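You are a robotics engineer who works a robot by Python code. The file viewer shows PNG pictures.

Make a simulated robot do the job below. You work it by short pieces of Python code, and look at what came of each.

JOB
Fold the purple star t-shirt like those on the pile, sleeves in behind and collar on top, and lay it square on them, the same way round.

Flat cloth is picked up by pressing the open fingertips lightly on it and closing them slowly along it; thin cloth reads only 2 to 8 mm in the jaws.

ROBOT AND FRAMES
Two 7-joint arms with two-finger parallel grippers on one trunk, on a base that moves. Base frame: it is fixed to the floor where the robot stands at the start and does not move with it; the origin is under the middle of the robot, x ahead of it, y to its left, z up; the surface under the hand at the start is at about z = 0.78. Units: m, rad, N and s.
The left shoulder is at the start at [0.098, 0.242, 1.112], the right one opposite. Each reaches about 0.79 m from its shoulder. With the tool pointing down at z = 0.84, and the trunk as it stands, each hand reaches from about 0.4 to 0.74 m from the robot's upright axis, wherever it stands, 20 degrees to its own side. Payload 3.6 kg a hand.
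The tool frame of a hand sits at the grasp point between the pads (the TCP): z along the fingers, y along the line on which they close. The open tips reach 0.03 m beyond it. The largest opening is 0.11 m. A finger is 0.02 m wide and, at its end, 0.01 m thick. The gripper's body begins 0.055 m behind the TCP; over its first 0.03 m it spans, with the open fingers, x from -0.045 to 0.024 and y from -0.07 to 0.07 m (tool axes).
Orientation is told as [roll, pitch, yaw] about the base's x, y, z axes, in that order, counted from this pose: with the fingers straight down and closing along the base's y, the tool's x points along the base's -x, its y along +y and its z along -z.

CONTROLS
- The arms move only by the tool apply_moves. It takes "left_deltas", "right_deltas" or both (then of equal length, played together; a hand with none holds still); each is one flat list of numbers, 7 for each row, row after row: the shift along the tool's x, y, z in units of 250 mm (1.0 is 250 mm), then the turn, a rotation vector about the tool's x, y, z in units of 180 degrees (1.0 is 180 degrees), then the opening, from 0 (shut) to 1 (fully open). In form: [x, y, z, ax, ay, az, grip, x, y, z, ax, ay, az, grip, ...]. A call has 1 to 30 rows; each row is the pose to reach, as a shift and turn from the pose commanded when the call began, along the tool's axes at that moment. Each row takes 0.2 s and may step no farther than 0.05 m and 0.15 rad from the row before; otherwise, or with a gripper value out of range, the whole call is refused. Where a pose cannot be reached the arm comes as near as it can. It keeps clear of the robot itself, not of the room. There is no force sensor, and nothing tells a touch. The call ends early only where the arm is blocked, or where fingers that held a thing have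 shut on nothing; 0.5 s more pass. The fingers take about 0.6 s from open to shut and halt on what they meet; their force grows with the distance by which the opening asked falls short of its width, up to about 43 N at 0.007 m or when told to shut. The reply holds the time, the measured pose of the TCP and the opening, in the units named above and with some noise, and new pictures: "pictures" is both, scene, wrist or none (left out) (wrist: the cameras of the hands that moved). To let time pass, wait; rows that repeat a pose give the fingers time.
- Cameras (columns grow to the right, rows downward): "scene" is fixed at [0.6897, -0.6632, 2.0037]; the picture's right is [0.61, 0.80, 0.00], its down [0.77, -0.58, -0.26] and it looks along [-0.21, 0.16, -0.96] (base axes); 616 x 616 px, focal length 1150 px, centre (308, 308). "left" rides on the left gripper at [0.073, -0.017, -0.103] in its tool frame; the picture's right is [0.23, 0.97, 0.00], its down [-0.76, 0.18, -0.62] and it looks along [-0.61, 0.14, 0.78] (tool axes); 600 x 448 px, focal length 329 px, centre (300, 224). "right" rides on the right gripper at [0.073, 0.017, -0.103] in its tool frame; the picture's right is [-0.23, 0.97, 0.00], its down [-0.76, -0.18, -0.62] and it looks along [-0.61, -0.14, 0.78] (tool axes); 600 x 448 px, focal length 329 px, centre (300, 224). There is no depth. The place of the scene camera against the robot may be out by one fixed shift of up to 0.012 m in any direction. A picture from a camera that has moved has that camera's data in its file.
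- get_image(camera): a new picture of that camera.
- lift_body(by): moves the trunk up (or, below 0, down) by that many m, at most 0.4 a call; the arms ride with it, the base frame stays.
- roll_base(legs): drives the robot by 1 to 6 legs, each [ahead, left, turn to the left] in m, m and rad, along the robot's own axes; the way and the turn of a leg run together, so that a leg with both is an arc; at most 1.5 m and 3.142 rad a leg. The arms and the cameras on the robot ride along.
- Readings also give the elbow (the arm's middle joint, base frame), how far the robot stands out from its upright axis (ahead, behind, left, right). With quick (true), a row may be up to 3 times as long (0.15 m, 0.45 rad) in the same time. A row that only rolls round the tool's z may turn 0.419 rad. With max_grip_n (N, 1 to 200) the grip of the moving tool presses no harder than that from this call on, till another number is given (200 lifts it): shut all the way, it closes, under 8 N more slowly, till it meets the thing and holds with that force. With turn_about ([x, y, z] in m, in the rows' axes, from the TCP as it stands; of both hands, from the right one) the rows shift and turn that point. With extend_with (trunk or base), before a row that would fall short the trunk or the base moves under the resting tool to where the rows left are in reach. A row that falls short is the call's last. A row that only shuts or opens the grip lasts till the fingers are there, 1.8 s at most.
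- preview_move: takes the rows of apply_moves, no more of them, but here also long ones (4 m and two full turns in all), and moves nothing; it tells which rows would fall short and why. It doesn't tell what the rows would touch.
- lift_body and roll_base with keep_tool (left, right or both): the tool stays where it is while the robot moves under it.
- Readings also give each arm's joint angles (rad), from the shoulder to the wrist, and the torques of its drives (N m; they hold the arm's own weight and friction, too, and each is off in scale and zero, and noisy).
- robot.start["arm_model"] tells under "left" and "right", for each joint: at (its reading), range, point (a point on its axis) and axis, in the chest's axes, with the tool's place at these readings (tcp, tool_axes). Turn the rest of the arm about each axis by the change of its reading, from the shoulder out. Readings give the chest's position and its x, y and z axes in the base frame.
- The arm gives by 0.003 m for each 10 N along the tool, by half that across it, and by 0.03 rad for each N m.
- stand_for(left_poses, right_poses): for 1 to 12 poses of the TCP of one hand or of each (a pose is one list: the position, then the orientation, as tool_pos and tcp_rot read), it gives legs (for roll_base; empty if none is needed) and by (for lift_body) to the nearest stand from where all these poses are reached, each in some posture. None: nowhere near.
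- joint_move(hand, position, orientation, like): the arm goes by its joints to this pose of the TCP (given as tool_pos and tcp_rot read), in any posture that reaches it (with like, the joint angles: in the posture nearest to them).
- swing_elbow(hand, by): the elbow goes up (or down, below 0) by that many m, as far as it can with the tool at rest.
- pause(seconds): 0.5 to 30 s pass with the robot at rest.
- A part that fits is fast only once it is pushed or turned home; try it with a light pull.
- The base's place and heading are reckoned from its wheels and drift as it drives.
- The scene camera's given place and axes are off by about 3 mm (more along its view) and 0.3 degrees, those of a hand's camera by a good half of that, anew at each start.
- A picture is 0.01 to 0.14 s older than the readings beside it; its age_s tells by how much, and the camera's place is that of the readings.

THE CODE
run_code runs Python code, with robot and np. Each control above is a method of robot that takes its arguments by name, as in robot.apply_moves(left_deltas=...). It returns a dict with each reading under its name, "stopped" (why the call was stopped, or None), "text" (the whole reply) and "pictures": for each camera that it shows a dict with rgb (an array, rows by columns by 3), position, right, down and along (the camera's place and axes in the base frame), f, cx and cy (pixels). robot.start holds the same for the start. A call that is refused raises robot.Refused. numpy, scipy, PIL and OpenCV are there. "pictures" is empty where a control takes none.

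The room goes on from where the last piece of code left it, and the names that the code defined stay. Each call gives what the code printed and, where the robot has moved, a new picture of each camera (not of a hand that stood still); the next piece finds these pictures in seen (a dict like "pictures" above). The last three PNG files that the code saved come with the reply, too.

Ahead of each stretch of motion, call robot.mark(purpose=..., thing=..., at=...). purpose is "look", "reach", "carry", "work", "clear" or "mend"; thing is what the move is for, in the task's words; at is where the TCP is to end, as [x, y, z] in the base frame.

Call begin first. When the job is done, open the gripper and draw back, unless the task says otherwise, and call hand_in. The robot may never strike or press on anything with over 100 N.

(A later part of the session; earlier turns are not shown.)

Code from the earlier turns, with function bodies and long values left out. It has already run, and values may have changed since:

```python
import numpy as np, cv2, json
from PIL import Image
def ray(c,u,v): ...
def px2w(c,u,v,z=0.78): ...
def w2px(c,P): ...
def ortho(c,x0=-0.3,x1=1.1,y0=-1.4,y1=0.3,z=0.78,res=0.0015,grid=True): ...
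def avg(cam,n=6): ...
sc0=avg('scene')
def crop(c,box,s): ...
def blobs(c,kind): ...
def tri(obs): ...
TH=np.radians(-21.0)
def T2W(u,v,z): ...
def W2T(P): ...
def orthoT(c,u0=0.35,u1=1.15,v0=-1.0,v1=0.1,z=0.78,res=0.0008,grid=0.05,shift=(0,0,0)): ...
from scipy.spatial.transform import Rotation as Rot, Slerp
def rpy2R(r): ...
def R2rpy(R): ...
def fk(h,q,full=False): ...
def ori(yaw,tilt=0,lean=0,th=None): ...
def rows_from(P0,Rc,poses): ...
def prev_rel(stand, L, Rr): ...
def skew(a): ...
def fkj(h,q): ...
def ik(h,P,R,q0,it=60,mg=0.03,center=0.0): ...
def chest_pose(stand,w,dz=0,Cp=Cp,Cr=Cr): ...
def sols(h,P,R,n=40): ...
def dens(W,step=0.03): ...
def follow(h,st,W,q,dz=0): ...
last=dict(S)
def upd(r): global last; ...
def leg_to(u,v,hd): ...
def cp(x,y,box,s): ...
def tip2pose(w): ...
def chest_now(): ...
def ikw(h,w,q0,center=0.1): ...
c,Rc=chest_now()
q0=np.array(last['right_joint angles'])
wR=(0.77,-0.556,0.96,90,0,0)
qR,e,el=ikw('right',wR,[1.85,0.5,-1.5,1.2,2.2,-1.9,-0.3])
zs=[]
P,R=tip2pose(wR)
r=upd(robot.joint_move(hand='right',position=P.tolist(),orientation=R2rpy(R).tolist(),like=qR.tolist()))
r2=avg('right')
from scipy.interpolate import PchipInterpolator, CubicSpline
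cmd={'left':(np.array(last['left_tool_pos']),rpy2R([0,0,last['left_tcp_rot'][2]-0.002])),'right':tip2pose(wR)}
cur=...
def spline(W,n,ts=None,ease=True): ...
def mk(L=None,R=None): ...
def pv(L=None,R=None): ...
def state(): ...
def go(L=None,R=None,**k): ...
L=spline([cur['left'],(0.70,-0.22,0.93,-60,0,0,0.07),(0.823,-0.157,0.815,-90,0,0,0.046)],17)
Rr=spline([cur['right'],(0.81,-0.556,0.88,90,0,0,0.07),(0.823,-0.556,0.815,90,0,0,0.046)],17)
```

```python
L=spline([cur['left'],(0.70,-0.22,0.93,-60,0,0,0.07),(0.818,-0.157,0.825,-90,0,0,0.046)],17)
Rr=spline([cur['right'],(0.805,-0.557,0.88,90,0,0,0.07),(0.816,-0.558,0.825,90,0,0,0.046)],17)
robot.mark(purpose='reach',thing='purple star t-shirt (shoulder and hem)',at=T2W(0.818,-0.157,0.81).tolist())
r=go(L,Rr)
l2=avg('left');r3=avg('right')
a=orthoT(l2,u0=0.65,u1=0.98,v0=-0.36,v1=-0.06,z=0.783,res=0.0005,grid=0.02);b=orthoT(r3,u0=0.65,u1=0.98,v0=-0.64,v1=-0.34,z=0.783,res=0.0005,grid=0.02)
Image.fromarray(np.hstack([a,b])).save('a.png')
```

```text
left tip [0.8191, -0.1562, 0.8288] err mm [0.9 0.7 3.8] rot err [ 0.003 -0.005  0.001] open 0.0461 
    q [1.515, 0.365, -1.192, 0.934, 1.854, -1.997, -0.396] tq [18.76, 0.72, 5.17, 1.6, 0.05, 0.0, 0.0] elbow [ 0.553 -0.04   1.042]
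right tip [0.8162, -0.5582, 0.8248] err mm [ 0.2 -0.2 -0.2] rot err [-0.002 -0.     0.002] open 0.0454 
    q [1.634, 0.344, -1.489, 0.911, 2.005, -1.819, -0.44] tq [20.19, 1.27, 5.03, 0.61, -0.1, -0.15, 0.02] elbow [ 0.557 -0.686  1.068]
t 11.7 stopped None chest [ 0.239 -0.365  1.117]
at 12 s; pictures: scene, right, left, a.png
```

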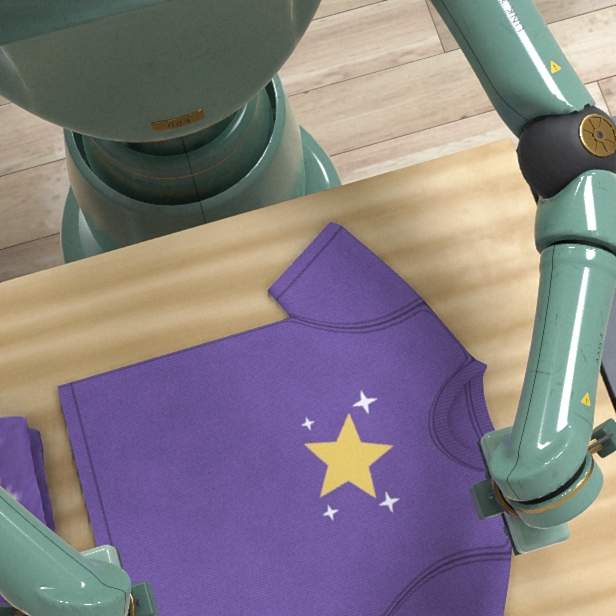

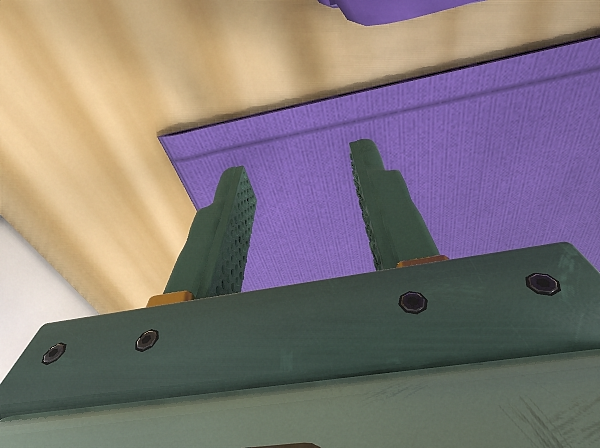

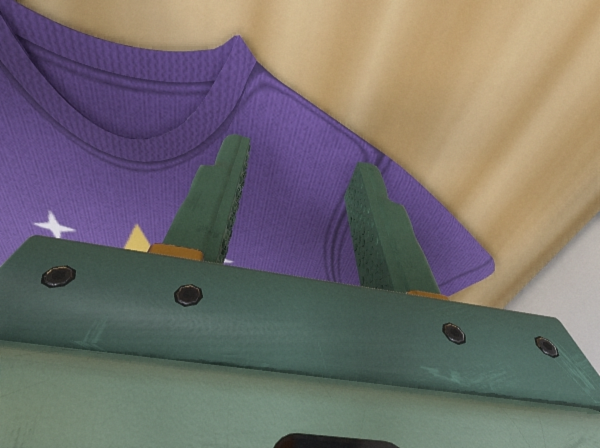

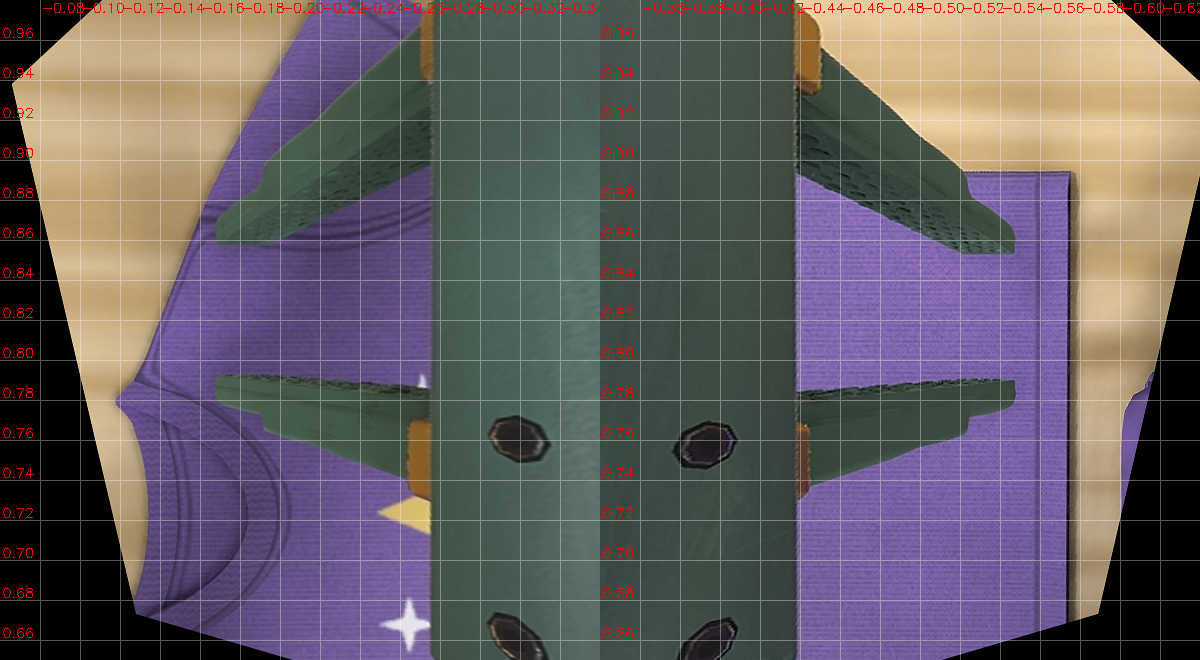

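```python
def resync(h):
    cmd[h]=(np.array(last[h+'_tool_pos']),rpy2R(last[h+'_tcp_rot']))
resync('left');cur['left'][:3]=W2T(cmd['left'][0]+0.03*cmd['left'][1][:,2])
Image.fromarray(np.hstack([np.array(crop(r2,(140,64,190,114),12)),np.array(crop(r3,(138,113,188,163),12))])).save('a.png')
P,e=tri([(r2,160.5,84.5),(r3,157.5,133.5)]);print(W2T(P),e)
bl=blobs(l2,'white');print(bl,blobs(r2,'white'))
print(W2T(l2['position']),W2T(r3['position']))
# scale check: scene (true size) vs left close view
for z in (0.778,0.783,0.788):
    a=px2w(l2,239,35,z);b=px2w(l2,53.5,225.5,z);print(z,np.linalg.norm(a-b))
a=px2w(sc0,520.5,461,0.783);b=px2w(sc0,364.2,401.8,0.783);print('scene',np.linalg.norm(a-b))
a=px2w(sc0,289.5,316,0.783);b=px2w(sc0,57.7,386,0.783);print('side',np.linalg.norm(a-b))
```

```text
[ 0.9   -0.572  0.77 ] [array([-0.2, -0.1]), array([0.4, 0. ])]
[(np.float64(53.8), np.float64(226.2), 264), (np.float64(227.0), np.float64(260.8), 8)] [(np.float64(411.7), np.float64(244.2), 21), (np.float64(335.2), np.float64(254.1), 31), (np.float64(91.5), np.float64(266.0), 8)]
[ 0.801 -0.084  0.963] [ 0.799 -0.631  0.958]
0.778 0.1895210809641007
0.783 0.18440165684297433
0.788 0.1792822327218478
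scene 0.17711915860660804
side 0.2622395959287033
at 12 s; pictures: a.png
```

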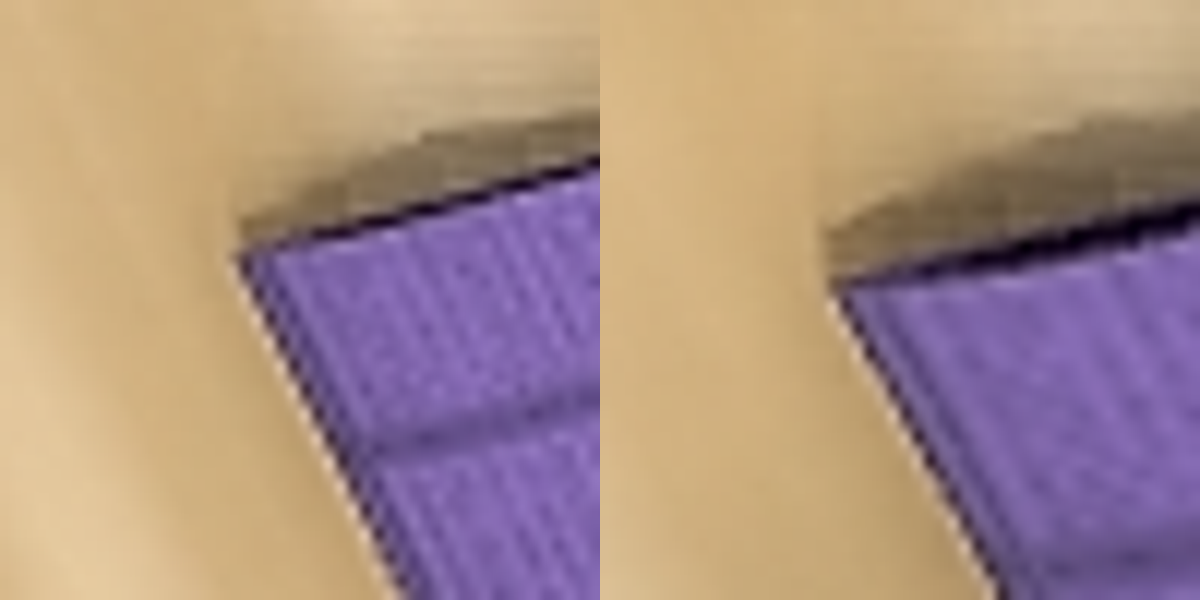

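```python
L=spline([cur['left'],(0.812,-0.159,0.784,-90,0,0,0.046)],5)
Rr=spline([cur['right'],(0.8145,-0.559,0.784,90,0,0,0.046)],5)
r=go(L,Rr)
```

```text
left tip [0.8126, -0.1587, 0.7868] err mm [0.5 0.2 2.8] rot err [ 0.004 -0.005  0.003] open 0.0458 
    q [1.442, 0.356, -1.194, 0.923, 1.768, -1.901, -0.445] tq [14.65, 0.01, 3.83, 1.78, 0.17, 0.01, -0.01] elbow [ 0.547 -0.042  1.02 ]
right tip [0.8141, -0.5586, 0.7843] err mm [-0.4  0.5  0.3] rot err [-0.002 -0.     0.002] open 0.0454 
    q [1.562, 0.323, -1.485, 0.864, 1.929, -1.735, -0.501] tq [19.18, 0.97, 4.65, 0.4, -0.21, -0.06, -0.01] elbow [ 0.554 -0.679  1.047]
t 13.2 stopped None chest [ 0.239 -0.365  1.117]
at 13 s; pictures: scene, right, left
```

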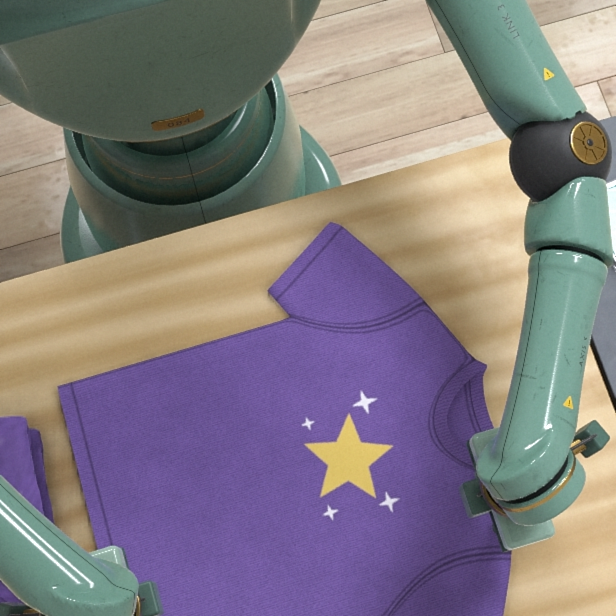

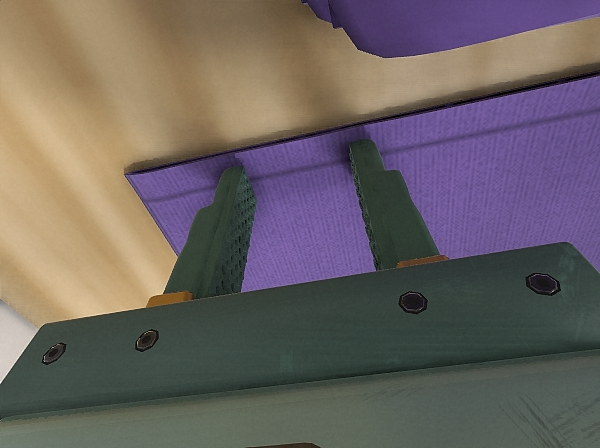

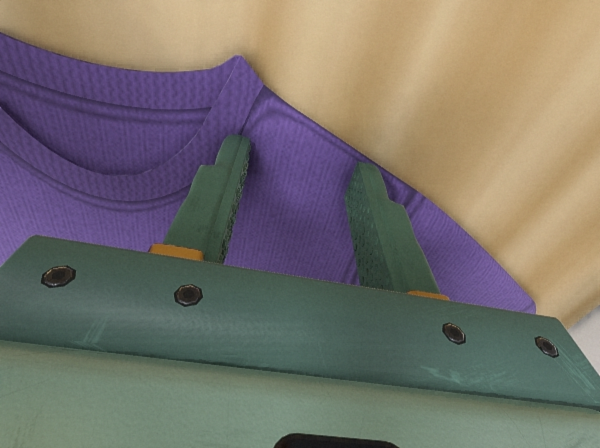

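```python
gs=[0.046,0.041,0.036,0.031,0.026,0.021,0.016,0.0,0.0]
L=[(0.812,-0.159,0.7845,-90,0,0,g) for g in gs];Rr=[(0.8145,-0.559,0.7818,90,0,0,g) for g in gs]
r=go(L,Rr)
```

```text
left tip [0.8122, -0.1587, 0.787] err mm [0.1 0.4 2.5] rot err [-0.004 -0.005  0.002] open 0.0032 
    q [1.44, 0.361, -1.19, 0.932, 1.772, -1.899, -0.445] tq [15.16, 1.31, 3.99, 1.73, -0.04, -0.08, -0.05] elbow [ 0.547 -0.04   1.02 ]
right tip [0.8144, -0.5592, 0.7823] err mm [-0.  -0.2  0.5] rot err [-0.     0.002  0.002] open 0.0032 
    q [1.559, 0.319, -1.482, 0.855, 1.925, -1.731, -0.51] tq [19.03, 1.77, 4.2, 0.46, -0.19, -0.18, 0.05] elbow [ 0.554 -0.678  1.046]
t 16.8 stopped None chest [ 0.239 -0.365  1.117]
at 17 s; pictures: scene, right, left
```

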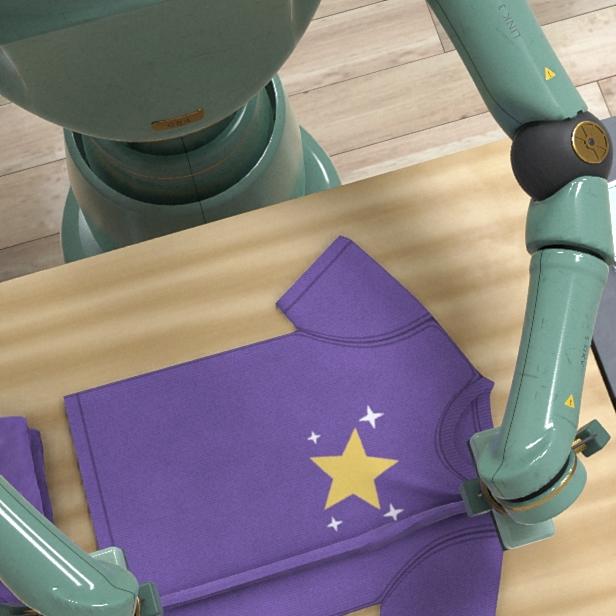

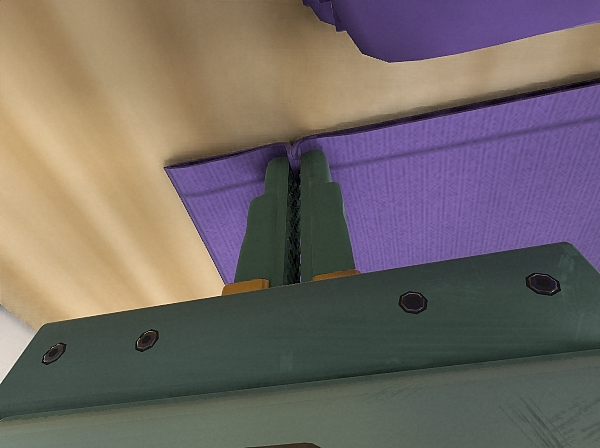

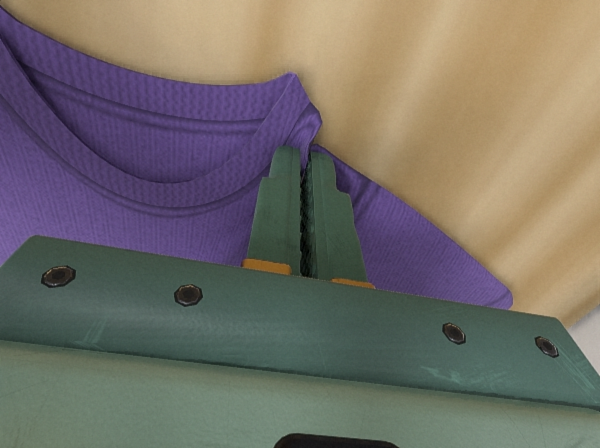

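```python
r4=avg('right',3);crop(r4,(230,110,360,200),8).save('a.png')
def both(W,vl=-0.159,vr=-0.559,du=0.0025,dz=-0.003):
    L=[(u,vl,z,-90,t,0,g) for u,z,t,g in W];R=[(u+du,vr,z+dz,90,t,0,g) for u,z,t,g in W];return L,R
Wl,Wr=both([(0.812,0.7845,0,0),(0.812,0.86,3,0),(0.825,0.97,15,0)])
L=spline(Wl,9);Rr=spline(Wr,9)
pv(L,Rr)
robot.mark(purpose='work',thing='purple star t-shirt: turn it face down with one side folded in',at=T2W(0.56,-0.159,0.825).tolist())
r=go(L,Rr)
```

```text
preview: every row is in reach
left tip [0.8249, -0.159, 0.97] err mm [-0.1 -0.   0. ] rot err [ 0.    -0.     0.003] open 0.0032 
    q [1.691, 0.511, -1.148, 1.3, 1.922, -2.108, -0.145] tq [17.18, 0.96, 6.63, 1.18, -0.31, 0.07, -0.01] elbow [0.546 0.005 1.095]
right tip [0.8277, -0.5593, 0.9667] err mm [ 0.2 -0.2 -0.3] rot err [-0.002  0.002 -0.   ] open 0.0032 
    q [1.862, 0.503, -1.463, 1.26, 1.998, -1.861, -0.234] tq [18.74, 1.36, 6.72, -0.05, -0.29, -0.04, -0.02] elbow [ 0.543 -0.733  1.135]
t 19.1 stopped None chest [ 0.24  -0.365  1.116]
at 19 s; pictures: scene, right, left, a.png
```

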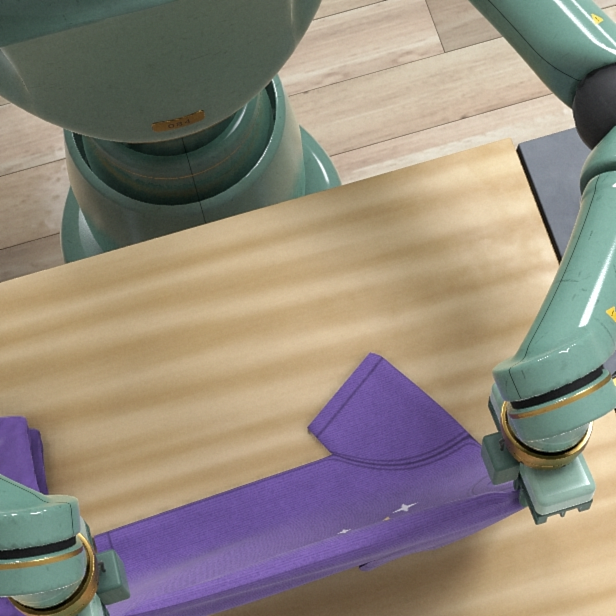

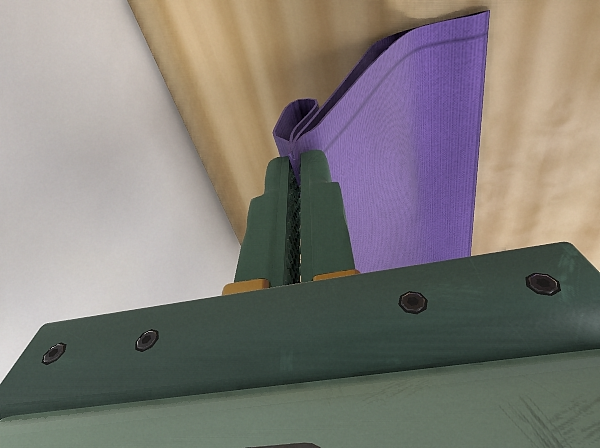

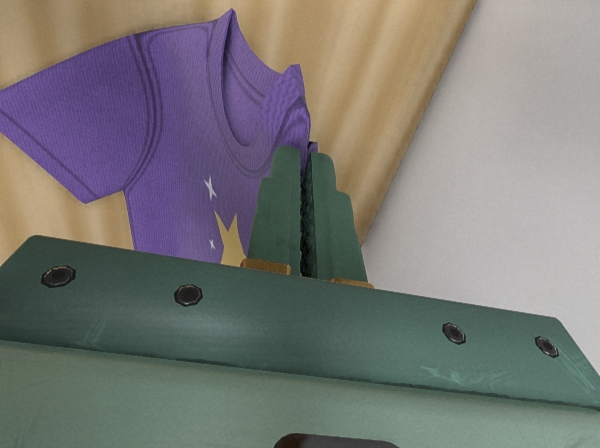

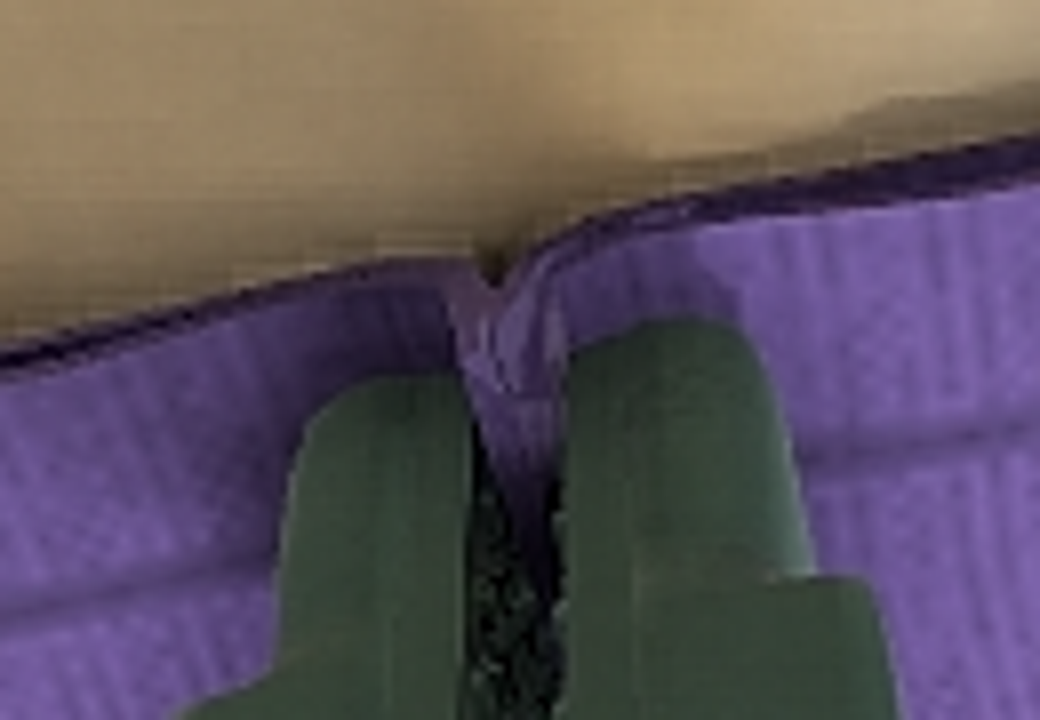

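```python
Wl,Wr=both([(0.825,0.97,15,0),(0.865,1.07,27,0),(0.94,1.14,38,0)])
L=spline(Wl,12);Rr=spline(Wr,12)
Wl2,Wr2=both([(0.94,1.14,38,0),(0.90,1.108,38,0),(0.74,0.955,35,0),(0.62,0.835,28,0),(0.572,0.80,22,0)])
L2=spline(Wl2,18);R2=spline(Wr2,18)
pv(np.vstack([L,L2]),np.vstack([Rr,R2]))
r=go(L,Rr)
```

```text
preview: every row is in reach
left tip [0.9393, -0.1593, 1.141] err mm [-0.7 -0.4  1. ] rot err [ 0.004 -0.002 -0.002] open 0.0032 
    q [1.963, 0.248, -1.021, 0.74, 1.504, -1.784, -0.628] tq [18.62, 0.31, 4.08, 2.05, -0.31, 0.27, 0.04] elbow [ 0.561 -0.073  1.181]
right tip [0.9425, -0.5591, 1.1368] err mm [ 0.  -0.2 -0.2] rot err [ 0.002  0.    -0.   ] open 0.0032 
    q [2.059, 0.227, -1.321, 0.674, 1.7, -1.628, -0.651] tq [20.15, 0.82, 3.87, 0.27, -0.46, 0.25, -0.03] elbow [ 0.554 -0.652  1.201]
t 23.0 stopped None chest [ 0.24  -0.366  1.116]
at 23 s; pictures: scene, right, left
```

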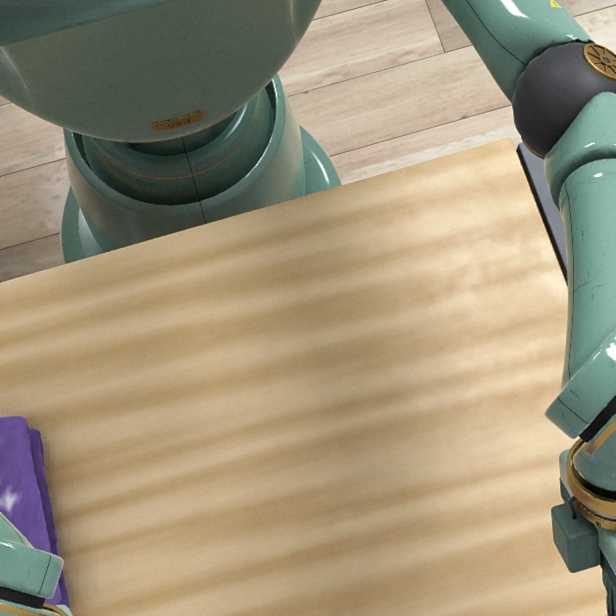

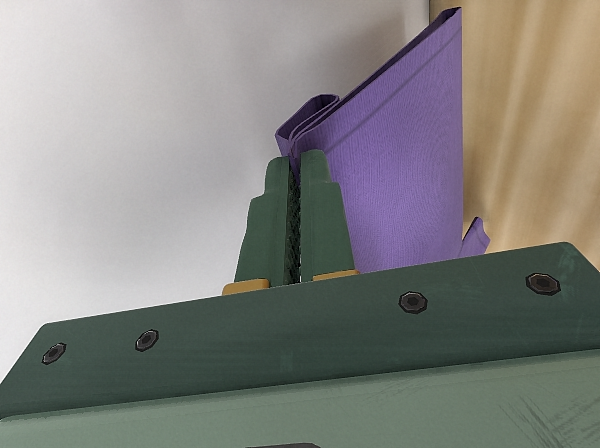

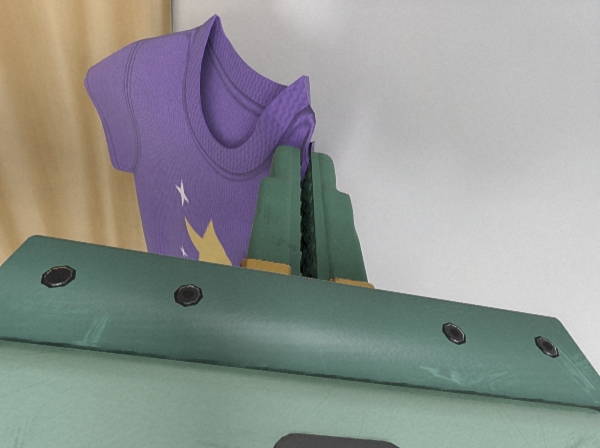

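```python
l5=avg('left',3);r5=avg('right',3)
Image.fromarray(np.hstack([np.array(crop(l5,(60,0,240,200),4)),np.array(crop(r5,(400,100,580,300),4))])).save('a.png')
for a,b in [((85,78),(478,216)),((113,168),(478,216)),((85,78),(489,241)),((113,168),(489,241))]:
    P,e=tri([(l5,*a),(r5,*b)]);print(W2T(P),e)
```

```text
[ 0.934 -0.252  0.766] [array([10.7,  1.1]), array([7.7, 1. ])]
[ 0.924 -0.324  0.855] [array([ 2.4, -0.1]), array([2.2, 0.2])]
[ 0.917 -0.237  0.804] [array([0.6, 0. ]), array([0.4, 0. ])]
[ 0.91  -0.307  0.88 ] [array([-5.7,  0.3]), array([-4.9, -0.6])]
at 24 s; pictures: a.png
```

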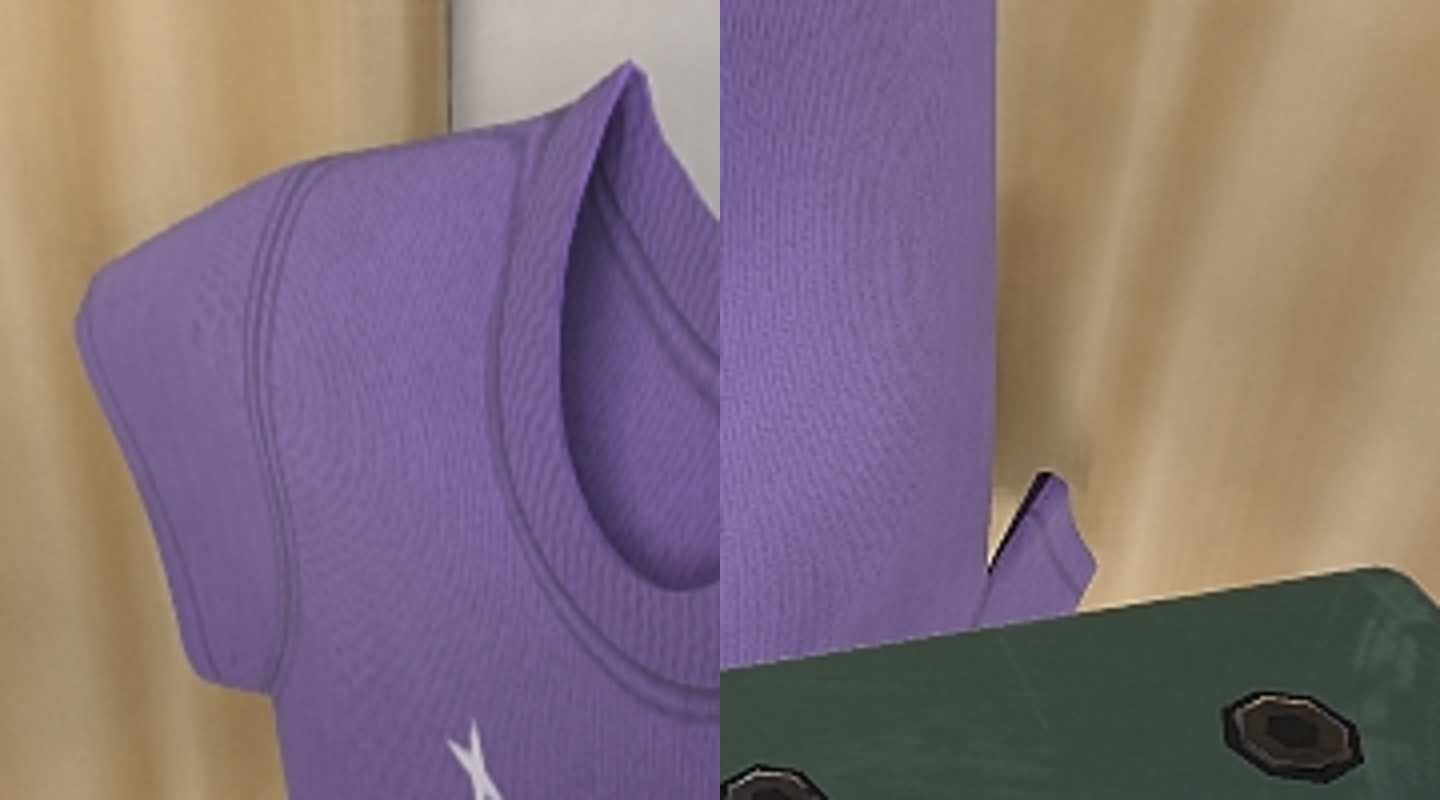

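```python
Wl,Wr=both([(0.94,1.14,38,0),(0.955,1.167,40,0)])
L=spline(Wl,3);Rr=spline(Wr,3)
pv(L,Rr)
r=go(L,Rr)
l6=avg('left',2);r6=avg('right',2)
Image.fromarray(np.hstack([np.array(crop(l6,(60,0,240,200),4)),np.array(crop(r6,(400,100,580,300),4))])).save('a.png')
```

```text
preview: every row is in reach
left tip [0.9545, -0.1594, 1.167] err mm [-0.5 -0.3  0. ] rot err [ 0.001  0.    -0.004] open 0.0032 
    q [2.056, 0.136, -1.011, 0.471, 1.45, -1.672, -0.798] tq [18.86, 0.52, 2.62, 2.49, -0.25, 0.41, -0.03] elbow [ 0.557 -0.107  1.209]
right tip [0.9575, -0.5591, 1.1641] err mm [ 0.1 -0.1  0.1] rot err [-0.002  0.002  0.004] open 0.0032 
    q [2.129, 0.052, -1.286, 0.295, 1.674, -1.552, -0.885] tq [21.03, 1.3, 1.41, 1.03, -0.32, 0.22, 0.03] elbow [ 0.55  -0.597  1.224]
t 25.8 stopped None chest [ 0.24  -0.366  1.116]
at 26 s; pictures: scene, right, left, a.png
```

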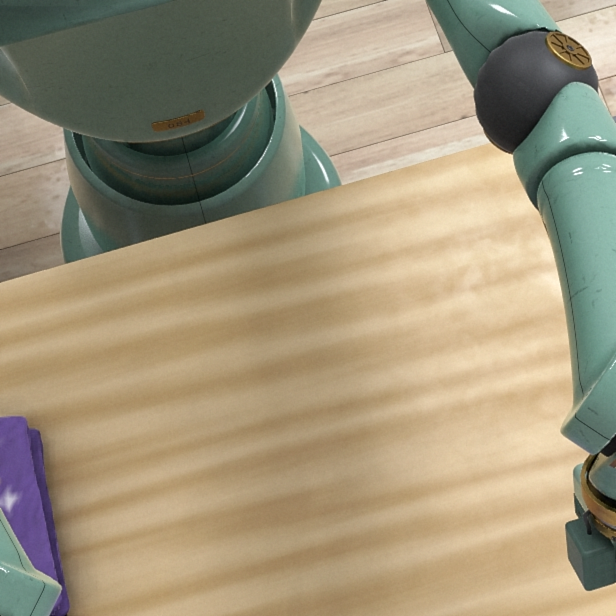

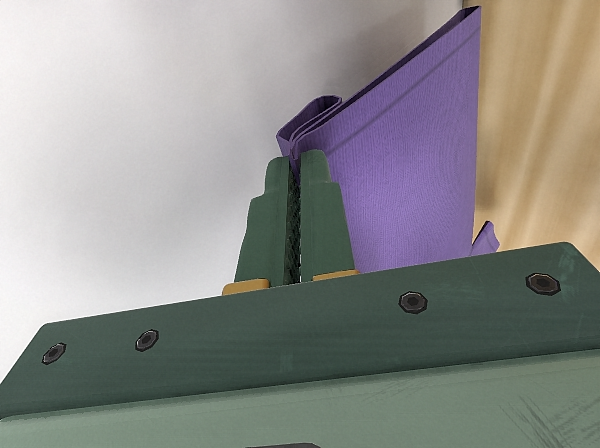

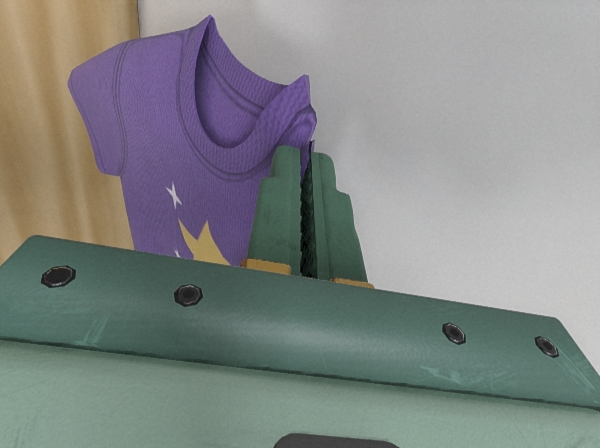

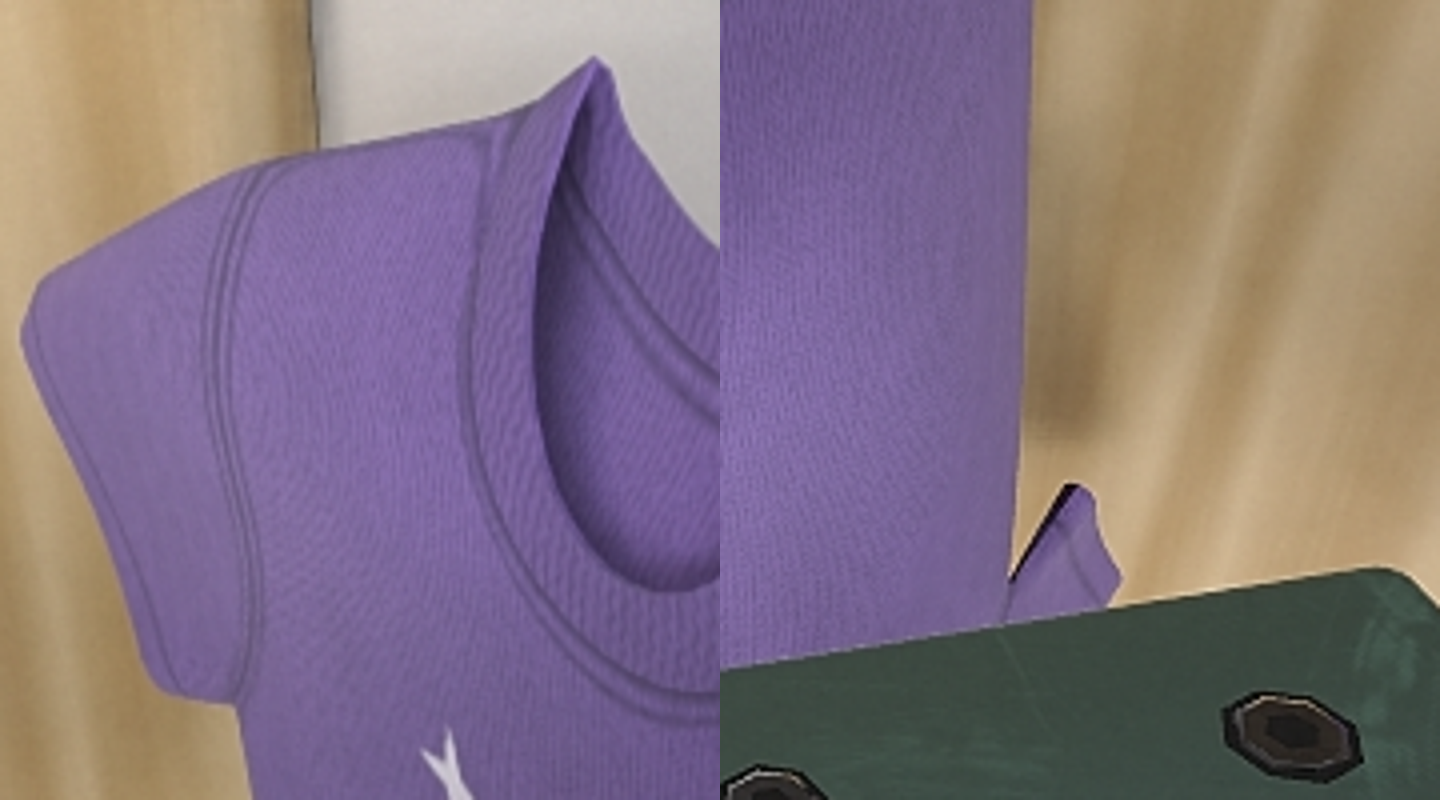

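```python
for n,p,z in [('collar tip',(210,15),1.045),('shoulder seam',(127,41),0.957),('armpit',(119,175),0.93),('inner corner',(98,170),0.895),('band top',(71,71),0.85),('tip',(66,84),0.838)]:
    print(n,W2T(px2w(l6,*p,z=z)))
for a,b in [((71,71),(498.5,244)),((66,84),(489,221)),((66,84),(498.5,244)),((98,170),(489,221))]:
    P,e=tri([(l6,*a),(r6,*b)]);print(W2T(P),e)
print(W2T(px2w(r6,480,6,z=0.93)))
```

```text
collar tip [ 0.973 -0.124  1.045]
shoulder seam [ 0.951 -0.165  0.957]
armpit [ 0.939 -0.303  0.93 ]
inner corner [ 0.927 -0.315  0.895]
band top [ 0.928 -0.224  0.85 ]
tip [ 0.923 -0.242  0.838]
[ 0.931 -0.233  0.824] [array([-1.6, -0.1]), array([-1.1, -0.2])]
[ 0.94  -0.256  0.802] [array([11.7,  0.9]), array([8.3, 1.4])]
[ 0.926 -0.243  0.835] [array([2.2, 0.1]), array([1.5, 0.3])]
[ 0.932 -0.323  0.883] [array([ 2.5, -0.1]), array([2.3, 0.3])]
[ 0.956 -0.573  0.93 ]
at 26 s; pictures: none, as the robot has not moved
```

```python
W=[(0.955,1.152,39),(0.950,1.131,38),(0.925,1.117,36),(0.895,1.106,34),(0.868,1.090,33),(0.843,1.068,32),(0.818,1.043,31),(0.793,1.018,30),(0.768,0.993,30),(0.745,0.970,30),(0.728,0.953,30),(0.72,0.945,30)]
L,Rr=both([(u,z,t,0) for u,z,t in W])
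pv(L,Rr)
r=go(L,Rr)
```

```text
preview: every row is in reach
left tip [0.7194, -0.1593, 0.9447] err mm [-0.7 -0.4 -0.4] rot err [ 0.003 -0.003  0.002] open 0.0032 
    q [1.531, 0.846, -1.18, 2.093, 1.676, -1.981, 0.218] tq [12.79, 1.89, 7.33, -0.36, -0.36, -0.14, -0.09] elbow [0.482 0.091 1.065]
right tip [0.7224, -0.5587, 0.9425] err mm [-0.2  0.2  0.5] rot err [ 0.005 -0.    -0.001] open 0.0032 
    q [1.827, 0.836, -1.545, 2.065, 1.649, -1.717, 0.209] tq [14.4, 0.7, 6.69, -0.62, -0.6, -0.24, 0.04] elbow [ 0.487 -0.82   1.122]
t 29.8 stopped None chest [ 0.239 -0.365  1.117]
at 30 s; pictures: scene, right, left
```

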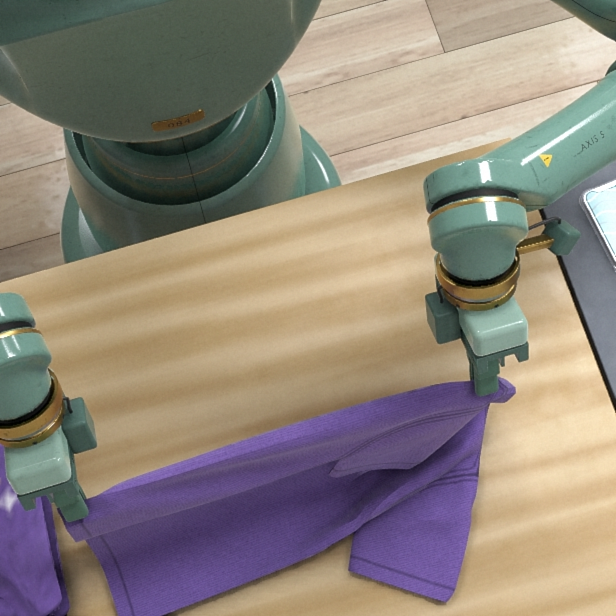

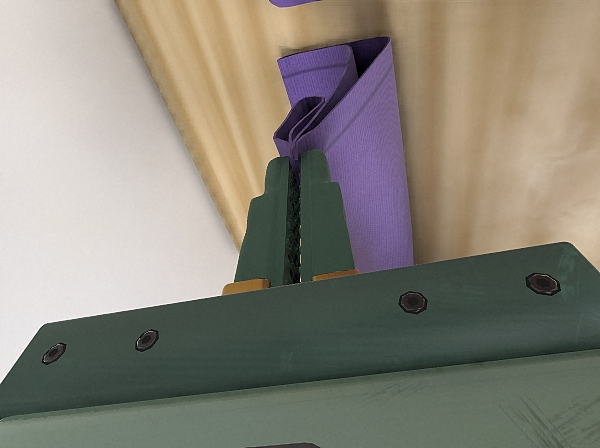

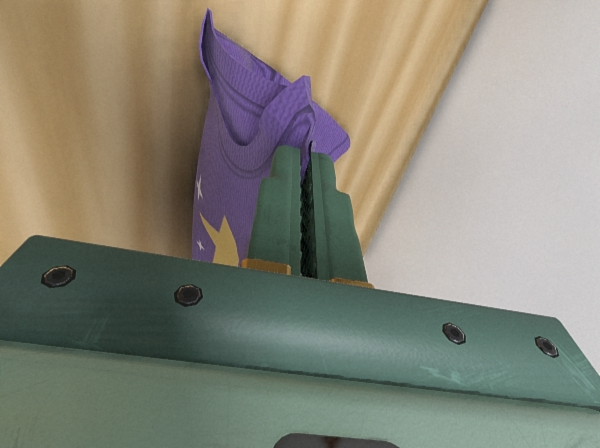

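```python
SH=T2W(-0.001,-0.006,0)+np.array([-0.002,-0.011,0])-T2W(0.004,-0.010,0)  # scene shift into the present odometry frame
def sT(p,z=0.784): return W2T(px2w(sc0,*p,z=z)+SH)
print('check hem0',sT((57.7,386)),'collar0',sT((520.5,461)))
print('sleeve tip',sT((448,603)),'inner',sT((349,571)),'armpit',sT((351,537)))
print('hem far corner',W2T(px2w(seen['right'],277,59,0.782)))
Wl,Wr=both([(0.72,0.945,30,0),(0.65,0.878,30,0),(0.595,0.826,27,0),(0.562,0.802,22,0)])
L=spline(Wl,11);Rr=spline(Wr,11)
pv(L,Rr)
```

```text
check hem0 [ 0.565 -0.569  0.784] collar0 [ 0.782 -0.116  0.784]
sleeve tip [ 0.899 -0.235  0.784] inner [ 0.84  -0.323  0.784] armpit [ 0.807 -0.311  0.784]
hem far corner [ 0.836 -0.568  0.782]
preview: every row is in reach
at 30 s; pictures: scene
```

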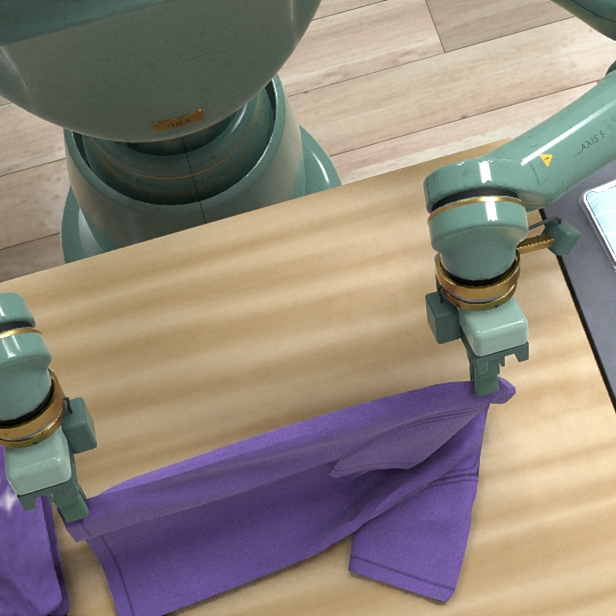

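```python
Wl,Wr=both([(0.72,0.945,30,0),(0.65,0.880,30,0),(0.595,0.828,27,0),(0.555,0.801,22,0)])
L=spline(Wl,12);Rr=spline(Wr,12)
t=robot.preview_move(**mk(L,Rr))['text'];print(t)
if 'every row' in t: r=go(L,Rr)
```

```text
every row is in reach
left tip [0.557, -0.159, 0.8003] err mm [ 2.1 -0.1 -0.7] rot err [0.002 0.003 0.003] open 0.0032 
    q [1.159, 1.007, -1.389, 2.508, 1.33, -1.925, 0.506] tq [8.9, 3.1, 5.13, 2.68, -0.25, -0.17, -0.04] elbow [0.418 0.124 1.004]
right tip [0.5576, -0.5589, 0.7982] err mm [0.1 0.2 0.2] rot err [-0.002 -0.002 -0.002] open 0.0032 
    q [1.504, 0.942, -1.768, 2.491, 1.286, -1.773, 0.611] tq [10.45, 2.88, 4.63, 2.1, -0.33, -0.23, 0.01] elbow [ 0.453 -0.844  1.049]
t 33.1 stopped None chest [ 0.239 -0.366  1.117]
at 33 s; pictures: scene, right, left
```

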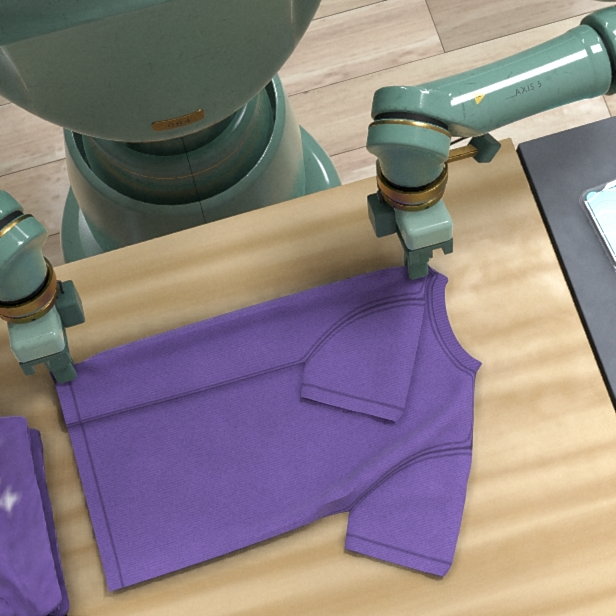

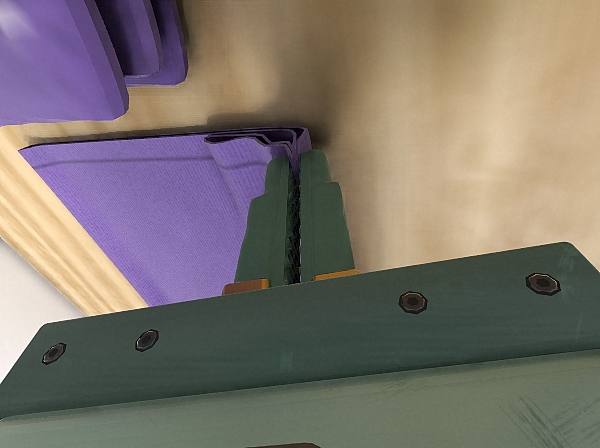

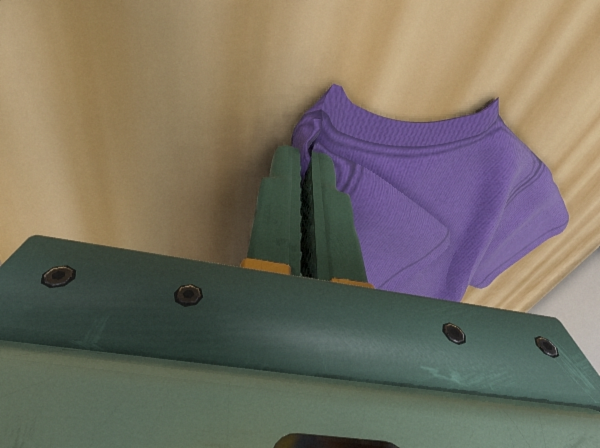

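```python
def show(name='a.png',z=0.785,**k):
    global sc
    sc=avg('scene',4)
    kw=dict(u0=0.44,u1=0.96,v0=-0.68,v1=-0.04,res=0.0005,grid=0.02);kw.update(k)
    Image.fromarray(orthoT(sc,z=z,shift=SH,**kw)).save(name)
show()
r7=avg('right',3);l7=avg('left',3)
crop(r7,(150,90,350,220),6).save('b.png');crop(l7,(270,60,590,320),4).save('c.png')
```

```text
at 33 s; pictures: a.png, b.png, c.png
```

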